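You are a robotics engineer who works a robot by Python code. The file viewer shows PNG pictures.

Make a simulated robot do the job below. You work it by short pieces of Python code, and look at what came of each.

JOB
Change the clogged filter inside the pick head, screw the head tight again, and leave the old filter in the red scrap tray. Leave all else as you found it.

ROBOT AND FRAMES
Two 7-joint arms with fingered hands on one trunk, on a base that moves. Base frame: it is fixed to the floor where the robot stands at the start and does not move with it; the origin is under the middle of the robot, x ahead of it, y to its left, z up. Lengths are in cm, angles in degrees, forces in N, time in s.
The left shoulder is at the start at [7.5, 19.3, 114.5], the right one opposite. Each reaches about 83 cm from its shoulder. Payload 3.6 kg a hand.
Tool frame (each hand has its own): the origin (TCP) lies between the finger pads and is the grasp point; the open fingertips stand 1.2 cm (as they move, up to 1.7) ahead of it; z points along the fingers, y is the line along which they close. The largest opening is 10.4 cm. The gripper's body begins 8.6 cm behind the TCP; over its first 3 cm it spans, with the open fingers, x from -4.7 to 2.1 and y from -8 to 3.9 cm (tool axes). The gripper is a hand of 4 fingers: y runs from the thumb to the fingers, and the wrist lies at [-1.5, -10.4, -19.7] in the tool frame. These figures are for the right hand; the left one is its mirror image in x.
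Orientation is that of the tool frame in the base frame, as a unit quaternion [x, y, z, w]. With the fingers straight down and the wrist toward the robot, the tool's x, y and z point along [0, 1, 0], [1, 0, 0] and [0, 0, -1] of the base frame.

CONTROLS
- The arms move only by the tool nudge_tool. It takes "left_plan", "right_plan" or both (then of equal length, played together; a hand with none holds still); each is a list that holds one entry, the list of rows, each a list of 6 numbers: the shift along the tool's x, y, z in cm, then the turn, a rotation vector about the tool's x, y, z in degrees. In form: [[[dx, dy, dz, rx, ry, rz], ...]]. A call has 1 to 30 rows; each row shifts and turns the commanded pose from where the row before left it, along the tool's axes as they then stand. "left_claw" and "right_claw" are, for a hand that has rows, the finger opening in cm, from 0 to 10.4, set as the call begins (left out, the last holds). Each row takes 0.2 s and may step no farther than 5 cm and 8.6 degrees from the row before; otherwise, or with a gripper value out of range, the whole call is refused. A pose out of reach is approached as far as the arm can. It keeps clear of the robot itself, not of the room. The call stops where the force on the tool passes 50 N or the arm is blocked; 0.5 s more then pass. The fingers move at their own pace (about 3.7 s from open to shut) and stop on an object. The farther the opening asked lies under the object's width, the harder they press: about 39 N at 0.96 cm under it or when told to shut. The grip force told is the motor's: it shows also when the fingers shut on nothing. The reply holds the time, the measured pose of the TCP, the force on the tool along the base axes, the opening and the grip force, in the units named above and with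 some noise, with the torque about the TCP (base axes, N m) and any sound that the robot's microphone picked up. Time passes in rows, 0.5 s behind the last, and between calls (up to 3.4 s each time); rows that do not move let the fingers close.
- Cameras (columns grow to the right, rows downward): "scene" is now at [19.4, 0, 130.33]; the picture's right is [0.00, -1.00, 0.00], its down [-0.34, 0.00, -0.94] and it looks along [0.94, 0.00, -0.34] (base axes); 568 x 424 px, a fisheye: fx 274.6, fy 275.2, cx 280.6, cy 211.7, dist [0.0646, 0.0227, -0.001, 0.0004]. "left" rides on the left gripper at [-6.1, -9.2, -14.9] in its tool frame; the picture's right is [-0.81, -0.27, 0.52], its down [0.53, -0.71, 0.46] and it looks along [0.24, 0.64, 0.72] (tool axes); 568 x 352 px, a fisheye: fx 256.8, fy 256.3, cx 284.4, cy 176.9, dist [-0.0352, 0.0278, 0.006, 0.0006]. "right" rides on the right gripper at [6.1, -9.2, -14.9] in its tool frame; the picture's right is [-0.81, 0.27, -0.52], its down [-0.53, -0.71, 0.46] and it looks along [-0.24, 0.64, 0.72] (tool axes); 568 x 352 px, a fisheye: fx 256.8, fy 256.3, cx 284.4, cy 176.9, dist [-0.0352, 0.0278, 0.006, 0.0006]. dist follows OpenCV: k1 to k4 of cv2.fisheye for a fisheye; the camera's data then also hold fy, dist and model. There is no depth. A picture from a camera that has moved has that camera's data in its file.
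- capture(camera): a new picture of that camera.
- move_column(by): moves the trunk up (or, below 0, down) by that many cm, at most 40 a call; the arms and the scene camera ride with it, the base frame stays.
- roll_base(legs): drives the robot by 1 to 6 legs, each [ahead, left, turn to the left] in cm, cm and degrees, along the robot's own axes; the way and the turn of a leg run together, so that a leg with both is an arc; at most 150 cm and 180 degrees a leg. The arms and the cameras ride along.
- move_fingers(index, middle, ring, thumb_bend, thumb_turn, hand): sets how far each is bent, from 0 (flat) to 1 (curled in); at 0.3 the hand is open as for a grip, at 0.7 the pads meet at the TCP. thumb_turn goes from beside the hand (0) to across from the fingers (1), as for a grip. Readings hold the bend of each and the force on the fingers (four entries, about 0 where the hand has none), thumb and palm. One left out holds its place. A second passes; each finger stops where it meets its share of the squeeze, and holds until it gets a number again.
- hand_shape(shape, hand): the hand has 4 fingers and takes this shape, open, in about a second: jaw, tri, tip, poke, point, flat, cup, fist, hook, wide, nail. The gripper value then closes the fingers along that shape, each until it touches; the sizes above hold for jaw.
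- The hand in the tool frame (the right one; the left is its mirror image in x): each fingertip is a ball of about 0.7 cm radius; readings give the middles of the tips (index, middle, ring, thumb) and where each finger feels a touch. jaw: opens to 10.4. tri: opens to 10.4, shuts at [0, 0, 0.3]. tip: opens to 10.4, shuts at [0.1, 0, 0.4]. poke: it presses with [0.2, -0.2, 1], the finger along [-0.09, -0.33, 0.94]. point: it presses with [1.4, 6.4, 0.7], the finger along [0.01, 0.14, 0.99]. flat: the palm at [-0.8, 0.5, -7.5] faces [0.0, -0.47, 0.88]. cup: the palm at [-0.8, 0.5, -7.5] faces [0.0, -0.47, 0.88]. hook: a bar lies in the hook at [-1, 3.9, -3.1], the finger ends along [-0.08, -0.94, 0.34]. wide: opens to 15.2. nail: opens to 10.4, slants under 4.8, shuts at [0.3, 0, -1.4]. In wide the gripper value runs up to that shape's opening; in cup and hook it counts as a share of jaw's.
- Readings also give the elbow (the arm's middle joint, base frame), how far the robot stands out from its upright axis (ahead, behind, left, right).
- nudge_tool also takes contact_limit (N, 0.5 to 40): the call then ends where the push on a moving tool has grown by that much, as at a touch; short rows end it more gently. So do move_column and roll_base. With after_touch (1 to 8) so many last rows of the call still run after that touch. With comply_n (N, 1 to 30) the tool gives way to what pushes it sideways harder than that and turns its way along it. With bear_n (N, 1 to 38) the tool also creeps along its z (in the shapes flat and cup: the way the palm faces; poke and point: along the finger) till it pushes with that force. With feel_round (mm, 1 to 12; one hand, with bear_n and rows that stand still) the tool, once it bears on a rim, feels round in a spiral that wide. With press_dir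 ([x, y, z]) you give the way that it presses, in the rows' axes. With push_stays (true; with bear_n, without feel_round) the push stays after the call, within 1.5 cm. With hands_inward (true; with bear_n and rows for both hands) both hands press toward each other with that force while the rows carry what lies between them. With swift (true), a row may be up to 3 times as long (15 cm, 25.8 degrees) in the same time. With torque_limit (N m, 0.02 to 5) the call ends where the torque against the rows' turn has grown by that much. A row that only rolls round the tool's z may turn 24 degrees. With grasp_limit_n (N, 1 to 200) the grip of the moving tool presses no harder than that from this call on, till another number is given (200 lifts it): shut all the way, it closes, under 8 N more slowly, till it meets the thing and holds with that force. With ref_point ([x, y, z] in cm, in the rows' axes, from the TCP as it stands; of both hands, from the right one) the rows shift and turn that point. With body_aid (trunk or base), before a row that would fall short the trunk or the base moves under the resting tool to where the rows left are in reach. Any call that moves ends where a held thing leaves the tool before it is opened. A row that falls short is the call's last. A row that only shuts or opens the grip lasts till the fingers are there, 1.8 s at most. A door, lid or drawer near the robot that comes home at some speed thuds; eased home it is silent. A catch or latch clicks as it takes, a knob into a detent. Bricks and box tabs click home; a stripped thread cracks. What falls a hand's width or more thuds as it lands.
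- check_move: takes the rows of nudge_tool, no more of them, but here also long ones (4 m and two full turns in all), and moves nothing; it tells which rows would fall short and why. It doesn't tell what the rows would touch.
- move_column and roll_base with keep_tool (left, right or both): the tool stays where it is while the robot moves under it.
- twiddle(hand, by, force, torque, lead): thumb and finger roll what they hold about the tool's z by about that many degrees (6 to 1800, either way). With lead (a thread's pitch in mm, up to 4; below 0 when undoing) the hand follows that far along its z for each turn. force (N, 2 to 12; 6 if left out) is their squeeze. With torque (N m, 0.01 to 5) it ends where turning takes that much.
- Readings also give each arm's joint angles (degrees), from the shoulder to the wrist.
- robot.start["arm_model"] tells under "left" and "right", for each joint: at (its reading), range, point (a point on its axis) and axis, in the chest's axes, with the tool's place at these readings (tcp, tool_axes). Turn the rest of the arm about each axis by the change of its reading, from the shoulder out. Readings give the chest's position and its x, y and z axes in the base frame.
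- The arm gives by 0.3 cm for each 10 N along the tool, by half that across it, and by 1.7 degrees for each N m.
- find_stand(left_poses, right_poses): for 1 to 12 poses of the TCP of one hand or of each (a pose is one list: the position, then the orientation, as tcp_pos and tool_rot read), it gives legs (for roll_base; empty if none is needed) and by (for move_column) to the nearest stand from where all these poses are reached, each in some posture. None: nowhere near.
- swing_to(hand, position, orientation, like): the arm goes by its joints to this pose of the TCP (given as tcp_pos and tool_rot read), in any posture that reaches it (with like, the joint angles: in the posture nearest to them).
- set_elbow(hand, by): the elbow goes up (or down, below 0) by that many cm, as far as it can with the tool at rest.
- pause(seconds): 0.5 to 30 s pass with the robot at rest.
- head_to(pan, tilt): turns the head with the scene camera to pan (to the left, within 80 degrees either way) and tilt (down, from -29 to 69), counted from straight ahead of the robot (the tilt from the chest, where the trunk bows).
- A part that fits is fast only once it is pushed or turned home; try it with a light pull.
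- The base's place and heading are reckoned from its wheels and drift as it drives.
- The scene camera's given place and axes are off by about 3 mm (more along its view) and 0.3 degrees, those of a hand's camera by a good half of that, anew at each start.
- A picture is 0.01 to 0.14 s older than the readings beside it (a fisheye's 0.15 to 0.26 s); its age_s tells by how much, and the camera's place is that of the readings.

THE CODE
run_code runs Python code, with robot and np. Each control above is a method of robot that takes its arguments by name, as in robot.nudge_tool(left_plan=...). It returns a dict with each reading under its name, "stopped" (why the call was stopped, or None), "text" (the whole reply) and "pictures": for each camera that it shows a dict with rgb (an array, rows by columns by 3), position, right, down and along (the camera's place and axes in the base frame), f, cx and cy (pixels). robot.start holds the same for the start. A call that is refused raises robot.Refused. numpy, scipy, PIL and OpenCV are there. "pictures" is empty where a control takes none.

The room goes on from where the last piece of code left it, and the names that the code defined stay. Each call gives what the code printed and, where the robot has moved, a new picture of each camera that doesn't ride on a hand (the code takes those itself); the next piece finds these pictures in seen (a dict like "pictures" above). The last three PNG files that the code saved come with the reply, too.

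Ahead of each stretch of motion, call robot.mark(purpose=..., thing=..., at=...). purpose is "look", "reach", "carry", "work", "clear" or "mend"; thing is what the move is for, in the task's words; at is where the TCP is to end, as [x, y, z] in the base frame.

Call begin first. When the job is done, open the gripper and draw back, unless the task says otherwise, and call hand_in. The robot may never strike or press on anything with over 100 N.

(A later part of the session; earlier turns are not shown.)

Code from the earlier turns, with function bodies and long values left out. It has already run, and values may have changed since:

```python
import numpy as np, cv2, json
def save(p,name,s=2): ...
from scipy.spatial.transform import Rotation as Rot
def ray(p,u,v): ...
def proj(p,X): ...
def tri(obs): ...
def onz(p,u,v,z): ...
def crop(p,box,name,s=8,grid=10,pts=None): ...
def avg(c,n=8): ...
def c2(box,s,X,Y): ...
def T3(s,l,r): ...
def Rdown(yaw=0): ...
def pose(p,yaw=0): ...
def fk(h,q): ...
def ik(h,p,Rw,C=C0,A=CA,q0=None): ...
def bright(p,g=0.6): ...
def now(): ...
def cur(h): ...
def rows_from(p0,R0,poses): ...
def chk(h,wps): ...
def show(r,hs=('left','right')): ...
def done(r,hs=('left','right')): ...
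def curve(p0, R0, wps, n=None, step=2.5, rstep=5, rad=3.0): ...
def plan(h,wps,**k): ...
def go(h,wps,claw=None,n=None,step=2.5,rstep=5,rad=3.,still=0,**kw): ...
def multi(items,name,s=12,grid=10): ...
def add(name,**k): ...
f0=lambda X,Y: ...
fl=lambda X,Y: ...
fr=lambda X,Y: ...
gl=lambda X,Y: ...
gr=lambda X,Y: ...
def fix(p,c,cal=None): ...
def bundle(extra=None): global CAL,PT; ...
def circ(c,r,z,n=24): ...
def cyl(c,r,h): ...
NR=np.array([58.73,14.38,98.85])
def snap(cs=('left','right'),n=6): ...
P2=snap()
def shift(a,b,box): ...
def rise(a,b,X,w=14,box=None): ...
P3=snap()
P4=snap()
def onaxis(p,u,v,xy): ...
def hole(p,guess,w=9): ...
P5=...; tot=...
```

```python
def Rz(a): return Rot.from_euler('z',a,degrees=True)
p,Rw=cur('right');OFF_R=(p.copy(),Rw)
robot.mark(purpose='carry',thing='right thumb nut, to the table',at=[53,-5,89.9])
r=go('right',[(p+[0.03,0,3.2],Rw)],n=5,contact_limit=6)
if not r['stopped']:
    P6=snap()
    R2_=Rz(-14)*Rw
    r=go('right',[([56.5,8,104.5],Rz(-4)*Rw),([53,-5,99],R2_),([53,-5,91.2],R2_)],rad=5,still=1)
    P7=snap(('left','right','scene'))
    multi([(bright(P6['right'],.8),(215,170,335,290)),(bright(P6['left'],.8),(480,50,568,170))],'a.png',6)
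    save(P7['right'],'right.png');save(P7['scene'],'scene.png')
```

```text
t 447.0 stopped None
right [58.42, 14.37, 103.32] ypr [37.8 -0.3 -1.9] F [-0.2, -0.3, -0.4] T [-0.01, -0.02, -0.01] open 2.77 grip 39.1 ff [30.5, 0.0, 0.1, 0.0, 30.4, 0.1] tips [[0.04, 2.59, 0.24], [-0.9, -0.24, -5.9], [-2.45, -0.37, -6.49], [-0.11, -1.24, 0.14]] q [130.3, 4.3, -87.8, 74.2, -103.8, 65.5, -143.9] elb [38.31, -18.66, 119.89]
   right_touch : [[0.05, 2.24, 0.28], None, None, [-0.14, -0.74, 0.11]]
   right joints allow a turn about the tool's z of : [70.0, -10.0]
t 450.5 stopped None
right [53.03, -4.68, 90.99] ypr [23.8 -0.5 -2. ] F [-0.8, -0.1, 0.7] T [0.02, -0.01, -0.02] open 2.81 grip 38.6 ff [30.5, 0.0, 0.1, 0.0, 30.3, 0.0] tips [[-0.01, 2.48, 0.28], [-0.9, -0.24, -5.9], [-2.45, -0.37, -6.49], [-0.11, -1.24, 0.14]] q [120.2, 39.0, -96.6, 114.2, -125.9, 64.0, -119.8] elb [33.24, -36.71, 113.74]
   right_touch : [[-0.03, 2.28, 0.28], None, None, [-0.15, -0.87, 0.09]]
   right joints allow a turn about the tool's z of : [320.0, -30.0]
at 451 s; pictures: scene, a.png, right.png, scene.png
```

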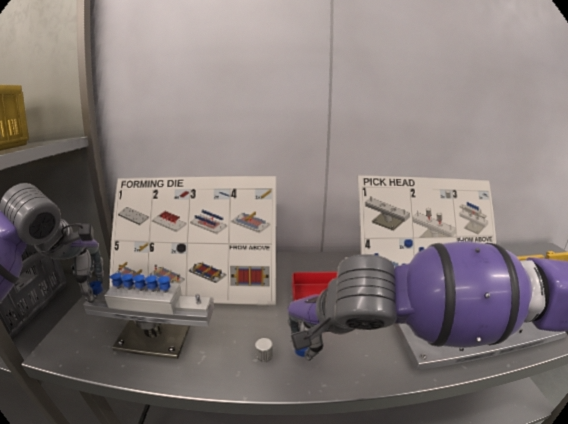

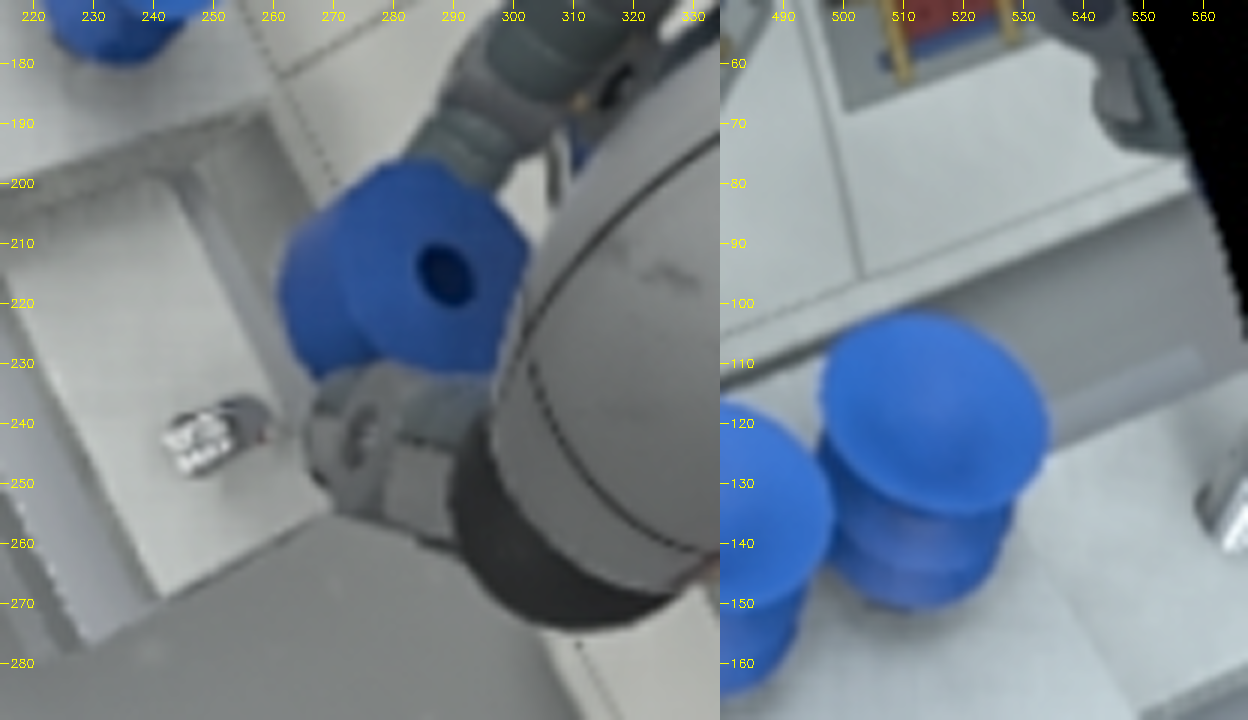

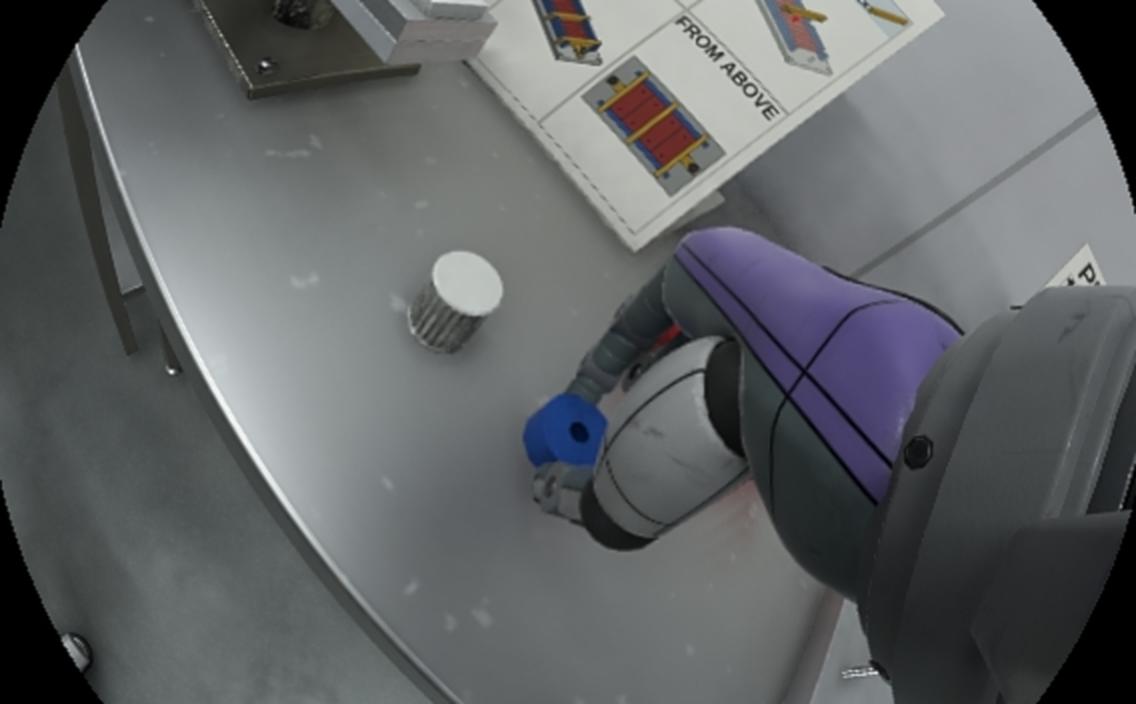

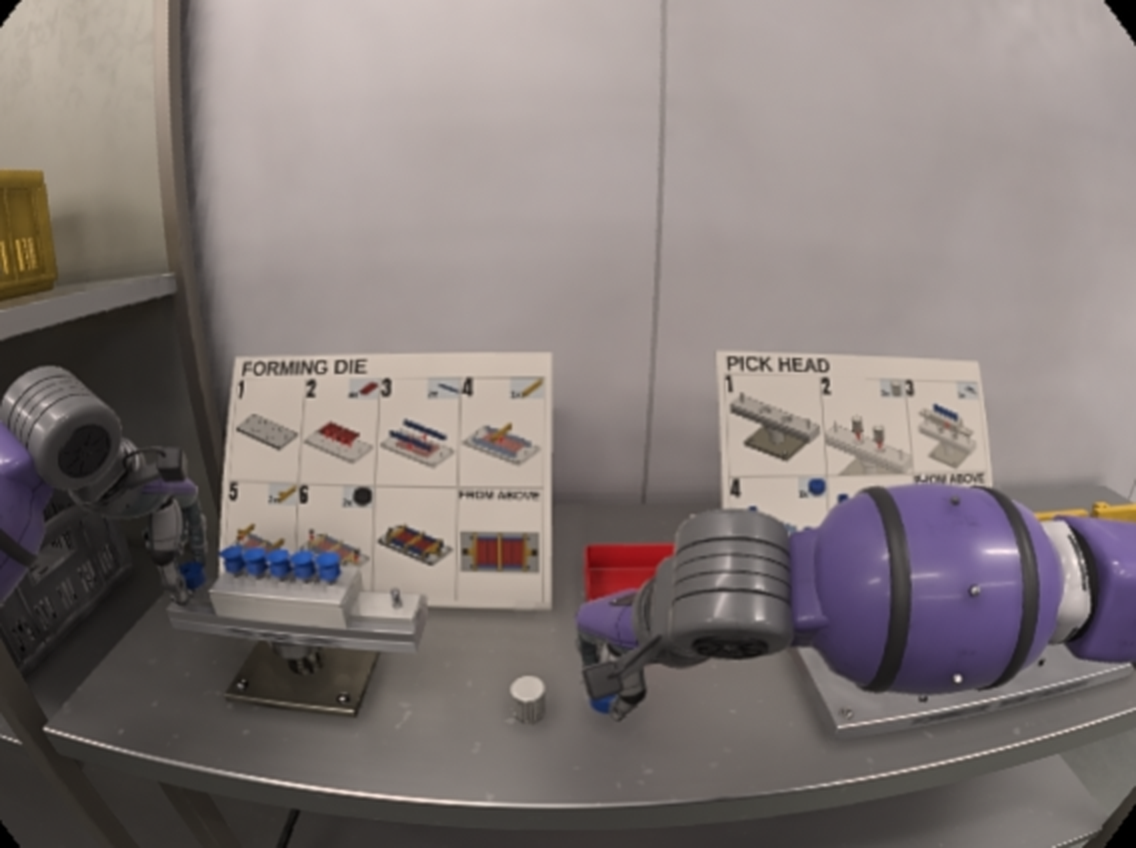

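```python
from scipy.spatial import ConvexHull
from scipy.ndimage import map_coordinates
def frame(ax):
    ax=np.array(ax,float);ax/=np.linalg.norm(ax);e1=np.cross([0,1,0],ax);e1/=np.linalg.norm(e1);return e1,np.cross(ax,e1),ax
def cyl3(c,ax,r,h,n=36):
    e1,e2,ax=frame(ax);a=np.linspace(0,2*np.pi,n,endpoint=False)
    top=np.array(c)+r*(np.outer(np.cos(a),e1)+np.outer(np.sin(a),e2));return top,top-ax*h
def dpoly(pts,poly):
    a=poly;b=np.roll(poly,-1,0);d=b-a;out=[]
    for q in np.atleast_2d(pts):
        t=np.clip(((q-a)*d).sum(1)/(d*d).sum(1),0,1);e=np.linalg.norm(a+t[:,None]*d-q,axis=1).min()
        s=cv2.pointPolygonTest(poly.astype(np.float32).reshape(-1,1,2),(float(q[0]),float(q[1])),False);out.append(-e if s>0 else e)
    return np.array(out)
crop(P7['scene'],(355,172,505,255),'a.png',8)
multi([(bright(P7['right'],.6),(252,188,312,248)),(bright(P5['right'],.6),(250,192,310,252))],'b.png',12)
multi([(bright(P7['scene'],.6),(280,325,330,375)),(bright(P6['right'],.8),(225,215,275,265))],'c.png',12)
```

```text
at 451 s; pictures: a.png, b.png, c.png
```

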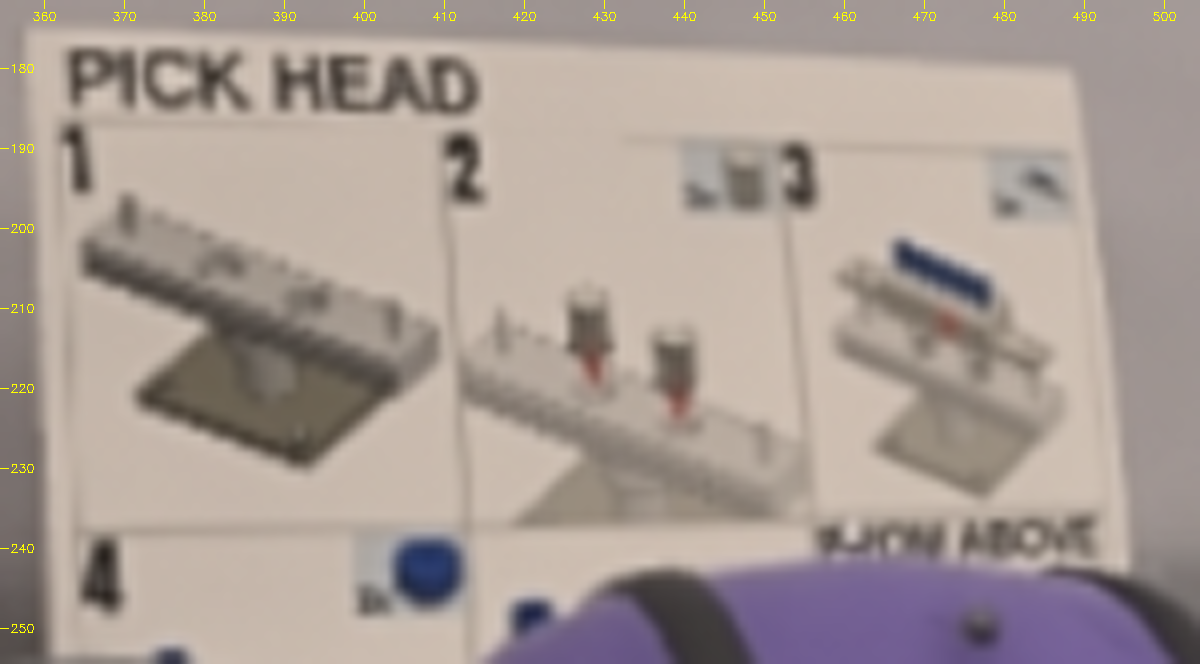

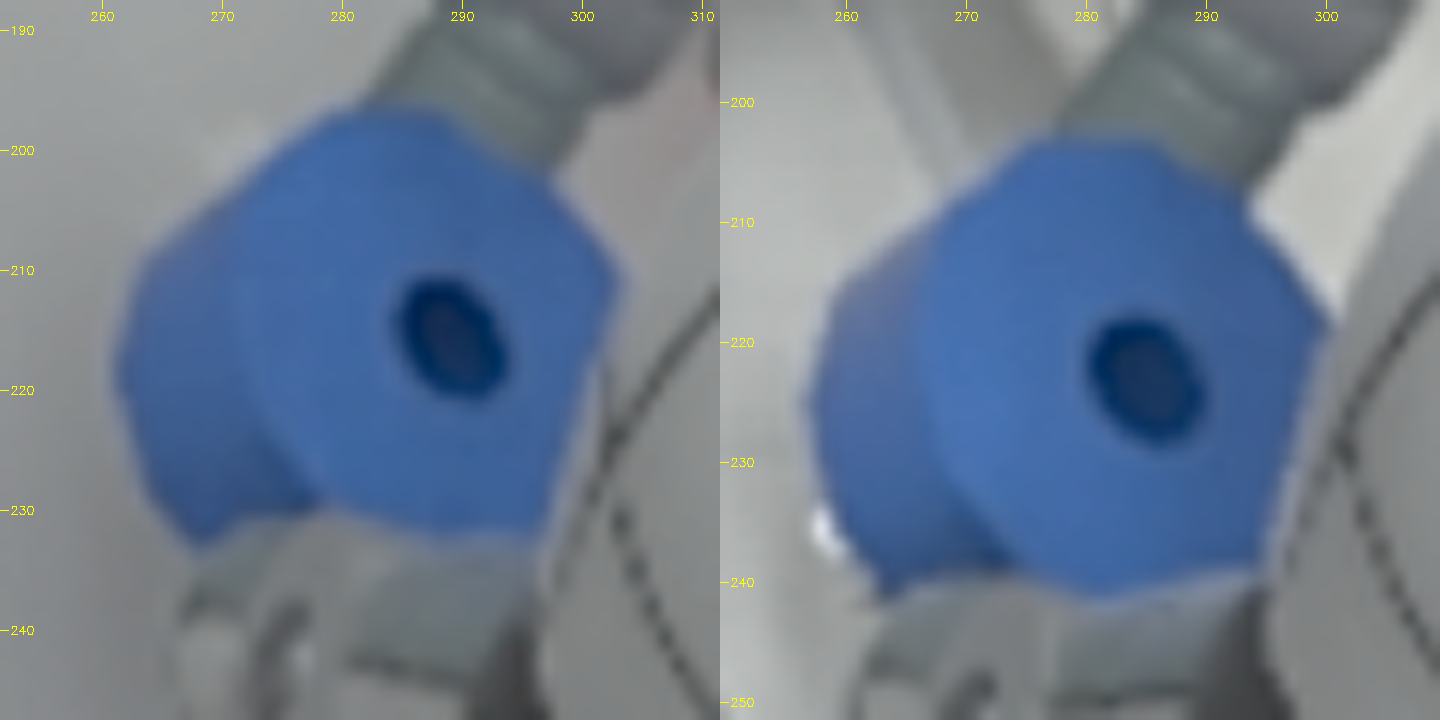

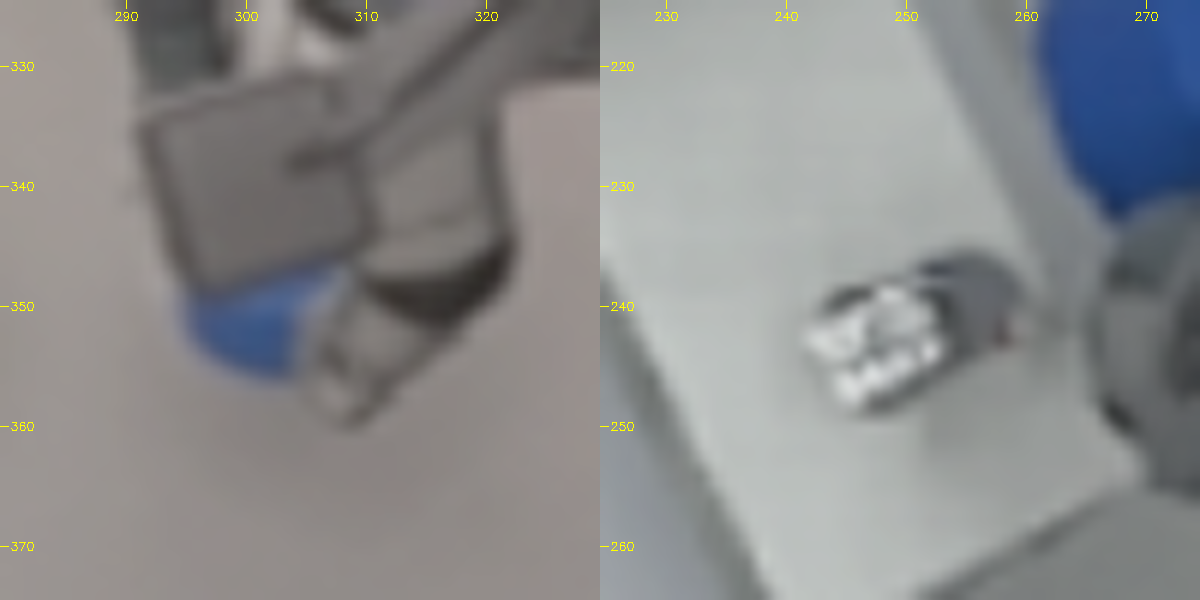

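```python
def line(h,d,n,claw=None,still=0,**kw):
    p,Rw=cur(h);row=list(map(float,Rw.inv().apply(np.array(d,float)/n)))+[0.,0.,0.]
    a={h+'_plan':[[row]*n+[[0.]*6]*still]}
    if claw is not None:a[h+'_claw']=claw
    return done(robot.nudge_tool(**a,**kw),(h,))
r=line('right',[0,0,-2.0],10,contact_limit=3,grasp_limit_n=7)
P8=snap(('right','scene'))
multi([(bright(P8['right'],.6),(242,188,312,268)),(bright(P8['scene'],.6),(280,315,330,385))],'b.png',10)
```

```text
t 452.9 stopped stopped in row 10 (right hand): the force on the tool changed by as much as was asked; the commanded pose now lies on the row's line, as far along as the tool got
right [53.03, -4.83, 89.74] ypr [23.8 -0.5 -2.1] F [-0.1, -0.1, 1.4] T [0.03, 0.02, 0.0] open 2.44 grip 6.7 ff [6.8, 0.0, 0.0, 0.0, 6.9, 0.0] tips [[0.15, 2.03, 0.37], [-0.9, -0.24, -5.9], [-2.57, -0.44, -6.63], [-0.06, -2.0, 0.28]] q [118.5, 39.1, -97.2, 114.0, -128.1, 63.0, -119.2] elb [33.4, -37.01, 113.11]
   right_touch : [[0.14, 1.5, 0.41], None, None, [-0.15, -1.51, 0.34]]
   right joints allow a turn about the tool's z of : [320.0, -30.0]
   stopped in row 10 (right hand) : the force on the tool changed by as much as was asked; the commanded pose now lies on the row's line, as far along as the tool got
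at 453 s; pictures: scene, b.png
```

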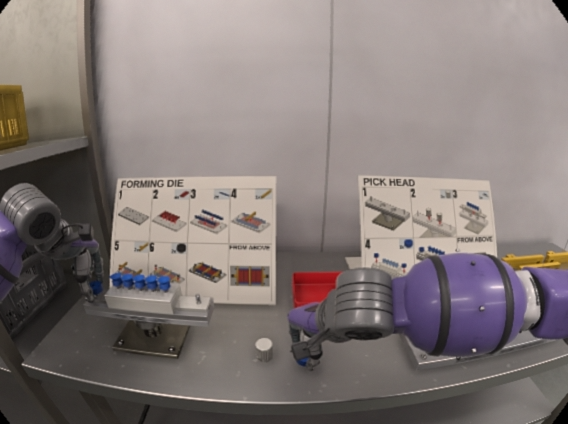

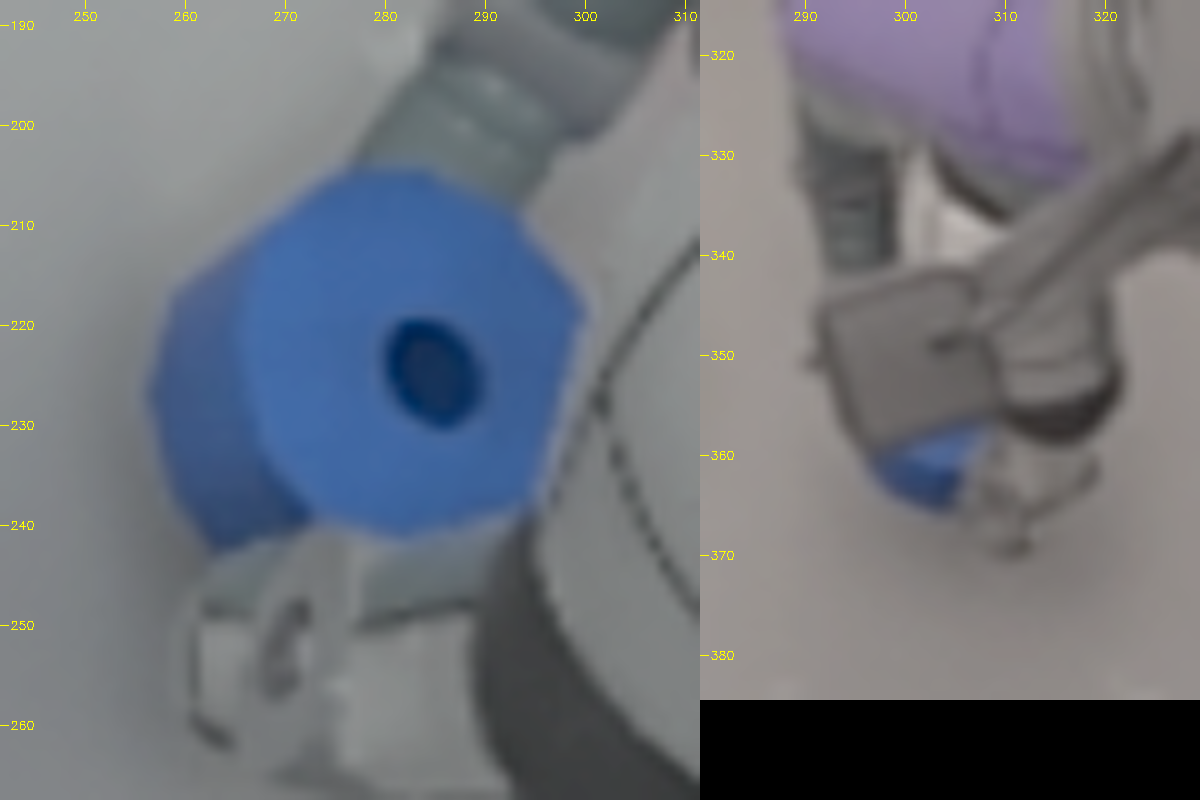

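```python
PUT_R=cur('right')
robot.mark(purpose='clear',thing='right thumb nut',at=[55,3,106])
r=line('right',[0,0,0],1,claw=4.8,still=1)
P9=snap(('right',))
p,Rw=cur('right')
r=go('right',[(p+[0,0,7],Rdown(25)),([55,3,106],Rdown(30))],rad=4,still=1)
P10=snap(('left','right','scene'))
multi([(bright(P9['right'],.6),(242,188,312,268)),(bright(P10['scene'],.6),(245,315,330,385))],'b.png',8)
save(P10['right'],'right.png')
```

```text
t 454.9 stopped None
right [52.91, -4.69, 89.7] ypr [23.8 -0.5 -2.1] F [-0.3, -1.2, 0.1] T [0.0, 0.03, 0.01] open 4.78 grip 0.0 ff [0.1, 0.1, 0.0, 0.1, 0.0, 0.0] tips [[0.01, 3.07, 0.44], [-0.9, -0.47, -4.73], [-2.44, -0.72, -5.54], [0.02, -3.24, 0.28]] q [118.4, 39.2, -97.2, 114.2, -128.2, 63.1, -119.0] elb [33.4, -37.01, 113.11]
   left_mean force : [-0.07, -0.1, -0.09]
   right_mean force : [-0.06, -0.02, 0.51]
   right joints allow a turn about the tool's z of : [320.0, -30.0]
t 457.5 stopped None
right [55.17, 2.81, 106.04] ypr [29.7 -0.1 -0.1] F [-0.8, 0.7, -0.9] T [0.0, -0.01, -0.01] open 4.78 grip 0.0 ff [0.0, 0.0, 0.1, 0.0, 0.0, 0.0] tips [[0.01, 3.07, 0.44], [-0.9, -0.47, -4.73], [-2.44, -0.72, -5.54], [0.02, -3.24, 0.28]] q [133.3, 25.6, -86.3, 97.9, -102.9, 71.1, -133.7] elb [36.17, -30.09, 121.23]
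   right joints allow a turn about the tool's z of : [120.0, -20.0]
at 458 s; pictures: scene, b.png, right.png
```

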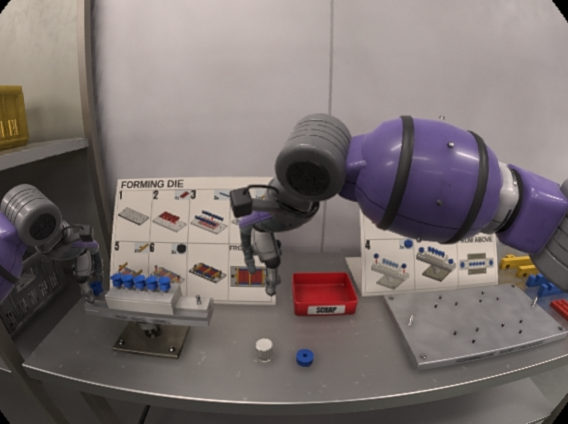

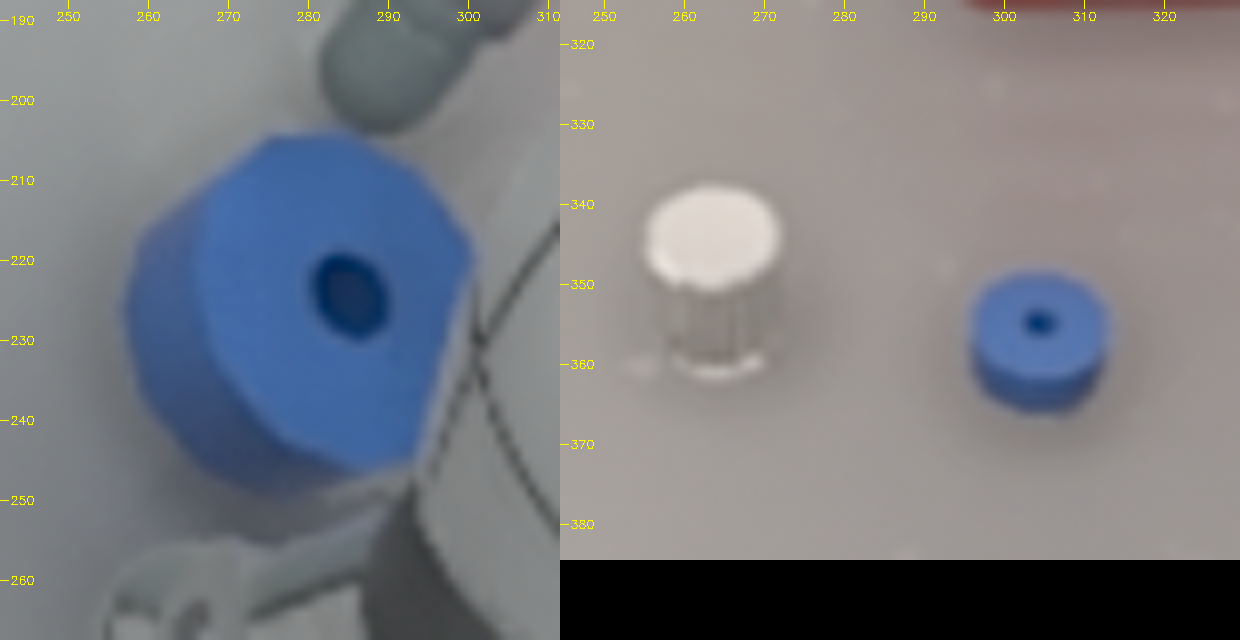

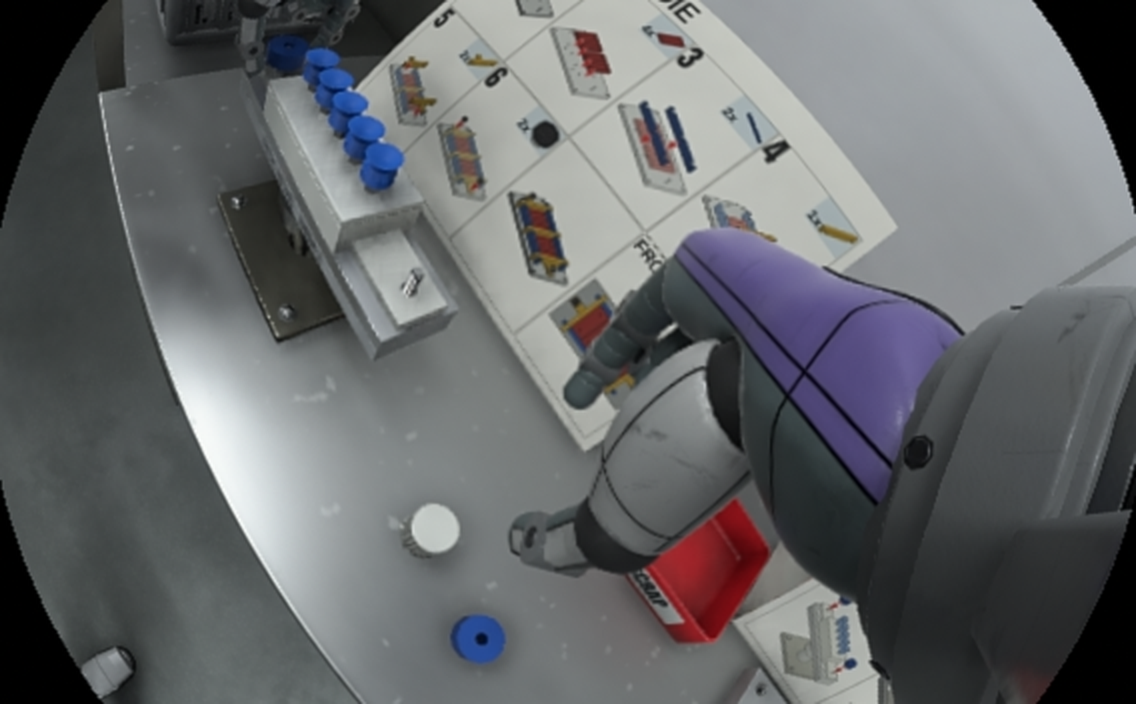

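```python
RAW10={c:avg(c) for c in ['left','right','scene']}
robot.mark(purpose='work',thing='left thumb nut of the pick head',at=[58.7,36.45,100])
totL=0
def undoL(n):
    global totL,P11
    for i in range(n):
        r=robot.twiddle(hand='left',by=-1440,lead=-1.25,force=7)
        done(r,('left',));totL+=r['fingers rolled']
        P11=snap(('left','scene'))
        p=P11['left'];uv=hole(p,(281,225));print(totL,uv.round(1),onaxis(p,*uv,PT['nutL'][:2]))
        if r['stopped'] or r['left_grasp_force']>1.5: break
        if np.degrees(np.arccos(-cur('left')[1].as_matrix()[2,2]))>2.2: print('tilted');break
    multi([(bright(P11['left'],.6),(235,170,335,290)),(bright(P11['scene'],.6),(50,230,150,350))],'a.png',6)
undoL(3)
```

```text
t 527.3 stopped None
left [58.53, 36.54, 99.18] ypr [ 1.252e+02 -1.000e-01 -0.000e+00] F [0.8, 0.3, -0.1] T [-0.03, -0.03, 0.03] open 3.94 grip 0.0 ff [0.0, 0.0, 0.1, 0.0, 0.0, 0.1] tips [[-0.01, 2.66, 0.39], [0.89, -0.35, -4.85], [2.53, -0.7, -5.56], [-0.02, -2.72, 0.38]] q [135.0, 31.3, -113.0, 52.0, 85.5, -114.9, 138.3] elb [35.13, 33.08, 119.97]
   left_mean force : [-0.34, -0.05, -0.3]
   right_mean force : [0.03, 0.19, 0.05]
   fingers rolled : -830.0
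   strokes : 8
-830.0 [282.2 226.8] [ 58.65  36.38 100.21]
t 580.8 stopped it has come off its thread and is still held
left [58.42, 36.57, 99.89] ypr [125.    0.4  -0.4] F [0.4, 0.4, -0.1] T [0.01, 0.01, -0.01] open 2.46 grip 6.8 ff [6.3, 0.1, 0.0, 0.1, 6.2, 0.0] tips [[-0.06, 1.87, 0.41], [0.8, -0.2, -5.96], [2.53, -0.38, -6.48], [-0.1, -2.14, 0.24]] q [135.4, 32.0, -111.5, 52.8, 84.6, -115.9, 138.3] elb [34.87, 33.6, 120.27]
   left_touch : [[0.03, 1.44, 0.47], None, None, [-0.1, -1.62, 0.3]]
   fingers rolled : -720.0
   strokes : 5
-1550.0 [282.4 226.9] [ 58.69  36.49 101.04]
at 581 s; pictures: scene, a.png
```

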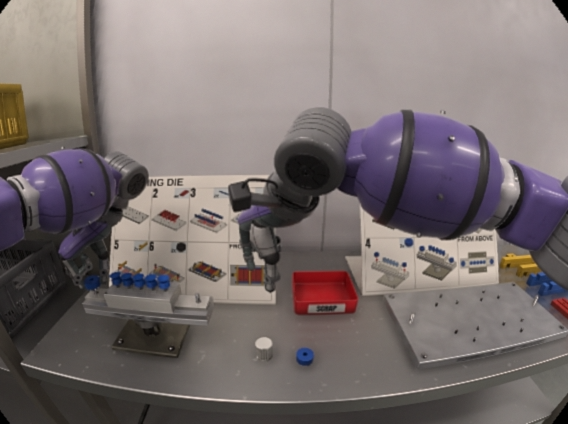

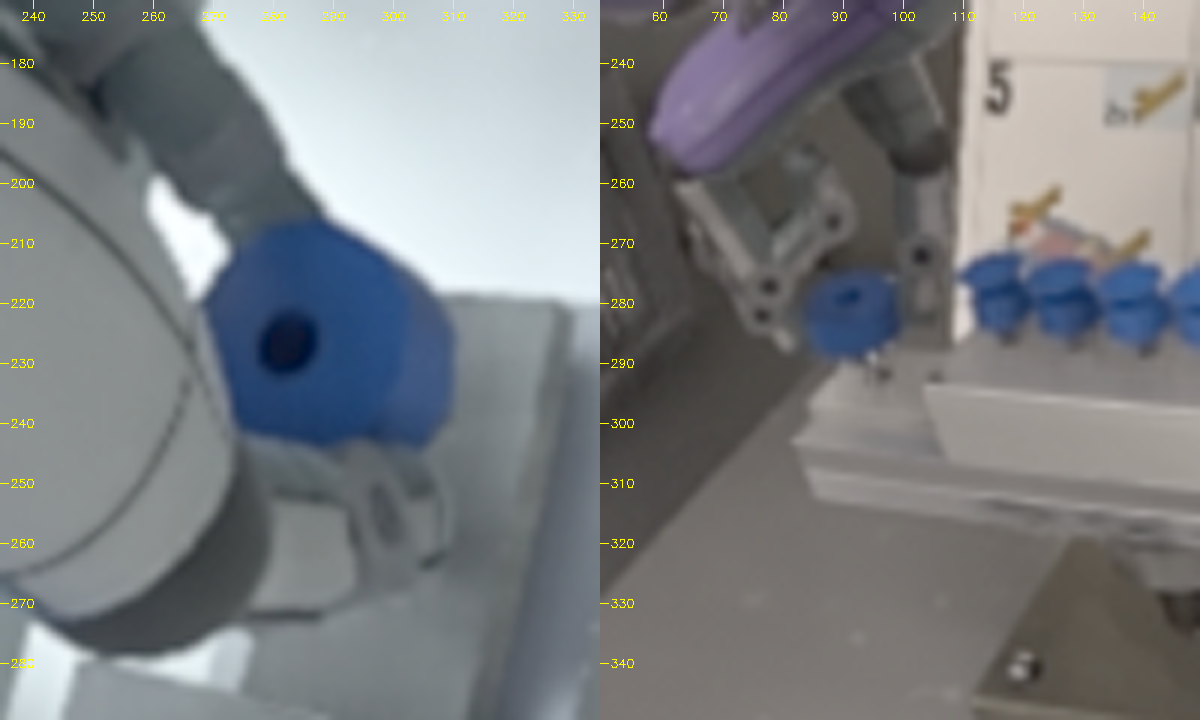

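```python
np.set_printoptions(suppress=True)
RAW11={c:avg(c) for c in ['left','right','scene']}
p,Rw=cur('left');OFF_L=(p.copy(),Rw)
robot.mark(purpose='carry',thing='left thumb nut, to the table',at=[51.5,43,89.7])
wps=[([54.5,40.5,104],Rz(-70)*Rw),([51.5,43,99],Rz(-93)*Rw),([51.5,43,90.9],Rz(-95)*Rw)]
c=chk('left',[(p+[0,0,3],Rz(-8)*Rw)]+wps)
if 'every row' in c['text']:
    r=go('left',[(p+[0,0,3],Rz(-8)*Rw)],n=5,contact_limit=6,grasp_limit_n=8)
    if not r['stopped']:
        r=go('left',wps,rad=5,rstep=7,still=1)
        P12=snap(('left','right','scene'))
        save(P12['left'],'left.png')
save(RAW11['left'],'a.png')
```

```text
every row is in reach
left fingertips at the last pose, as now bent (base frame): [[53.2, 43.9, 90.5], [51.0, 43.6, 96.8], [50.0, 45.0, 97.5], [49.7, 41.9, 90.7]]
t 582.5 stopped None
left [58.42, 36.73, 102.94] ypr [117.3   0.4  -0.4] F [1.1, -0.2, -1.5] T [0.05, 0.01, -0.01] open 2.51 grip 7.4 ff [7.6, 0.0, 0.1, 0.1, 7.7, 0.1] tips [[-0.06, 1.87, 0.41], [0.8, -0.2, -5.96], [2.53, -0.38, -6.48], [-0.1, -2.14, 0.24]] q [141.5, 33.1, -116.9, 57.8, 86.5, -113.6, 132.5] elb [33.84, 34.18, 123.07]
   left_touch : [[0.01, 1.4, 0.33], None, None, [-0.1, -1.5, 0.3]]
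   left joints allow a turn about the tool's z of : [210.0, -20.0]
t 587.3 stopped None
left [51.74, 42.91, 90.88] ypr [30.   0.2 -0.4] F [-0.1, 0.1, 0.0] T [0.0, 0.02, -0.02] open 2.54 grip 8.4 ff [7.4, 0.0, 0.1, 0.1, 7.3, 0.0] tips [[-0.06, 1.87, 0.41], [0.8, -0.2, -5.96], [2.53, -0.38, -6.48], [-0.1, -2.14, 0.24]] q [137.8, 80.5, -116.0, 108.5, 55.8, -63.2, 68.5] elb [15.58, 49.68, 114.8]
   left_touch : [[0.02, 1.4, 0.37], None, None, [0.01, -1.46, 0.36]]
   left joints allow a turn about the tool's z of : [150.0, -150.0]
at 587 s; pictures: scene, left.png, a.png
```

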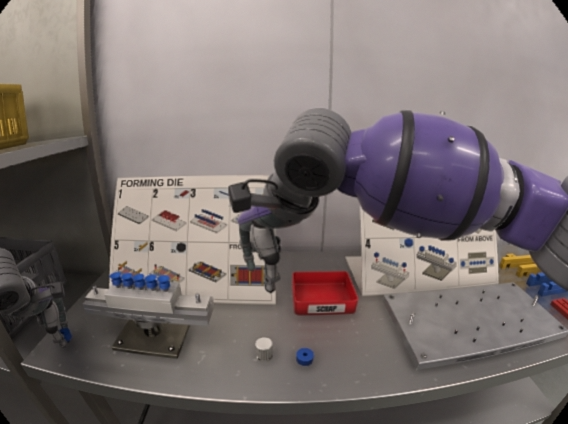

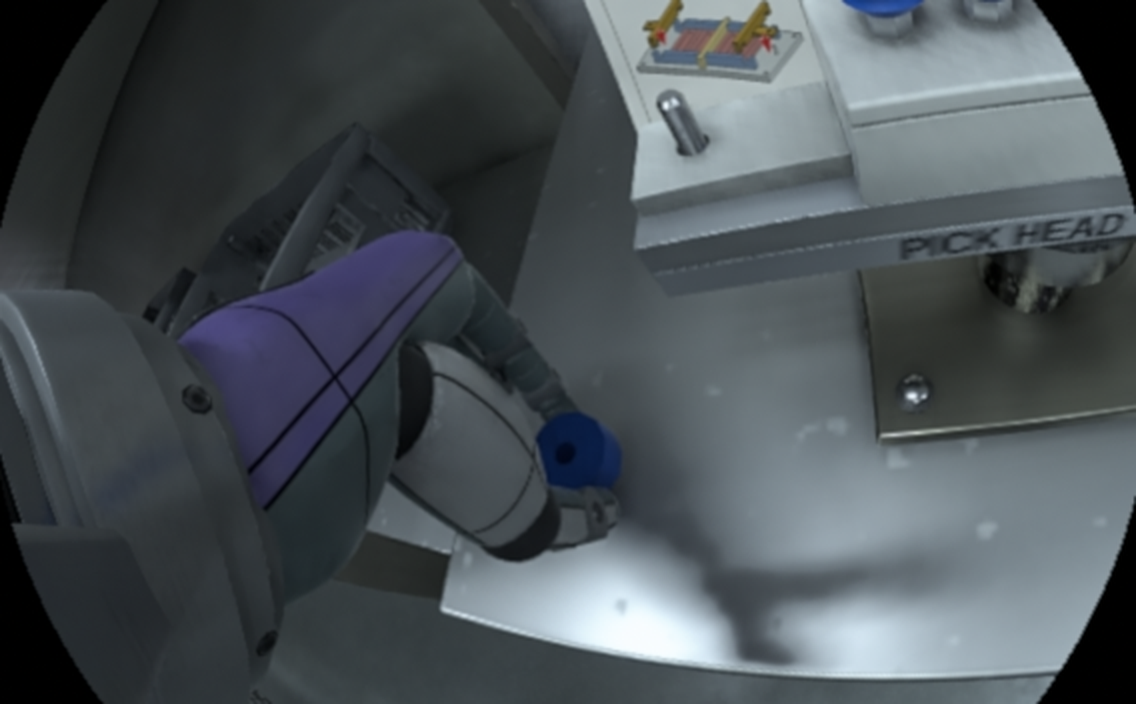

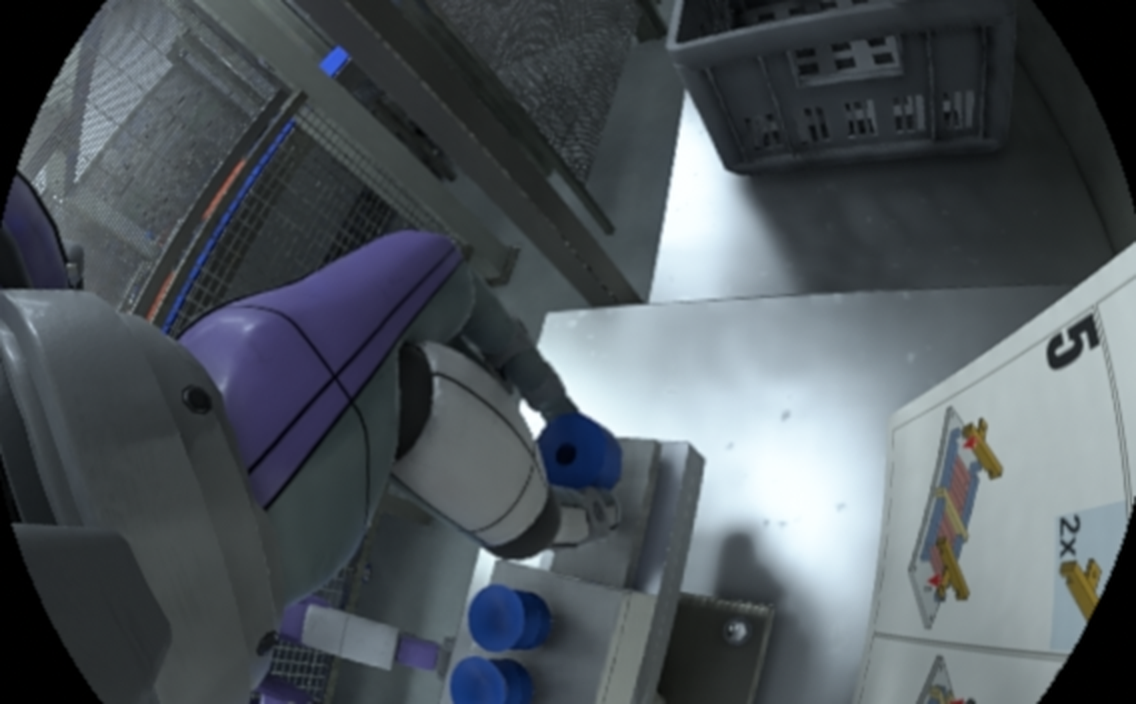

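```python
RAW12={c:avg(c) for c in ['left','right','scene']}
r=line('left',[0,0,-2.0],10,contact_limit=3)
PUT_L=cur('left')
if r['stopped']:
    robot.mark(purpose='clear',thing='left thumb nut',at=[51.7,42.9,97])
    r=line('left',[0,0,0],1,claw=4.8,still=1)
RAW13={c:avg(c) for c in ['left']}
multi([(bright(RAW13['left'],.6),(245,185,335,285))],'a.png',8)
crop(bright(RAW12['left'],.8),(300,20,500,230),'b.png',6)
crop(bright(RAW10['right'],.8),(100,10,260,190),'c.png',7)
```

```text
t 589.8 stopped stopped in row 10 (left hand): the force on the tool changed by as much as was asked; the commanded pose now lies on the row's line, as far along as the tool got
left [51.6, 42.79, 89.53] ypr [30.   0.1 -0.5] F [-0.4, 0.9, 0.7] T [-0.01, 0.01, -0.03] open 2.6 grip 8.5 ff [7.8, 0.0, 0.1, 0.1, 7.5, 0.0] tips [[-0.06, 1.87, 0.41], [0.8, -0.2, -5.96], [2.53, -0.38, -6.48], [-0.1, -2.14, 0.24]] q [135.9, 80.3, -116.3, 108.6, 54.0, -61.7, 70.2] elb [15.29, 49.36, 115.01]
   left_touch : [[0.07, 1.46, 0.36], None, None, [-0.06, -1.52, 0.3]]
   left joints allow a turn about the tool's z of : [150.0, -160.0]
   stopped in row 10 (left hand) : the force on the tool changed by as much as was asked; the commanded pose now lies on the row's line, as far along as the tool got
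t 591.4 stopped None
left [51.59, 42.79, 89.5] ypr [30.   0.2 -0.4] F [-0.5, 0.0, 0.3] T [0.0, -0.01, -0.01] open 4.78 grip 0.0 ff [0.1, 0.0, 0.0, 0.0, 0.1, 0.1] tips [[-0.01, 3.04, 0.44], [0.74, -0.41, -4.68], [2.54, -0.76, -5.51], [0.03, -3.15, 0.3]] q [135.8, 80.3, -116.3, 108.6, 54.0, -61.7, 70.2] elb [15.29, 49.36, 115.01]
   left_mean force : [0.25, -0.16, 0.26]
   right_mean force : [0.11, -0.02, 0.28]
   left joints allow a turn about the tool's z of : [150.0, -160.0]
at 591 s; pictures: scene, a.png, b.png, c.png
```

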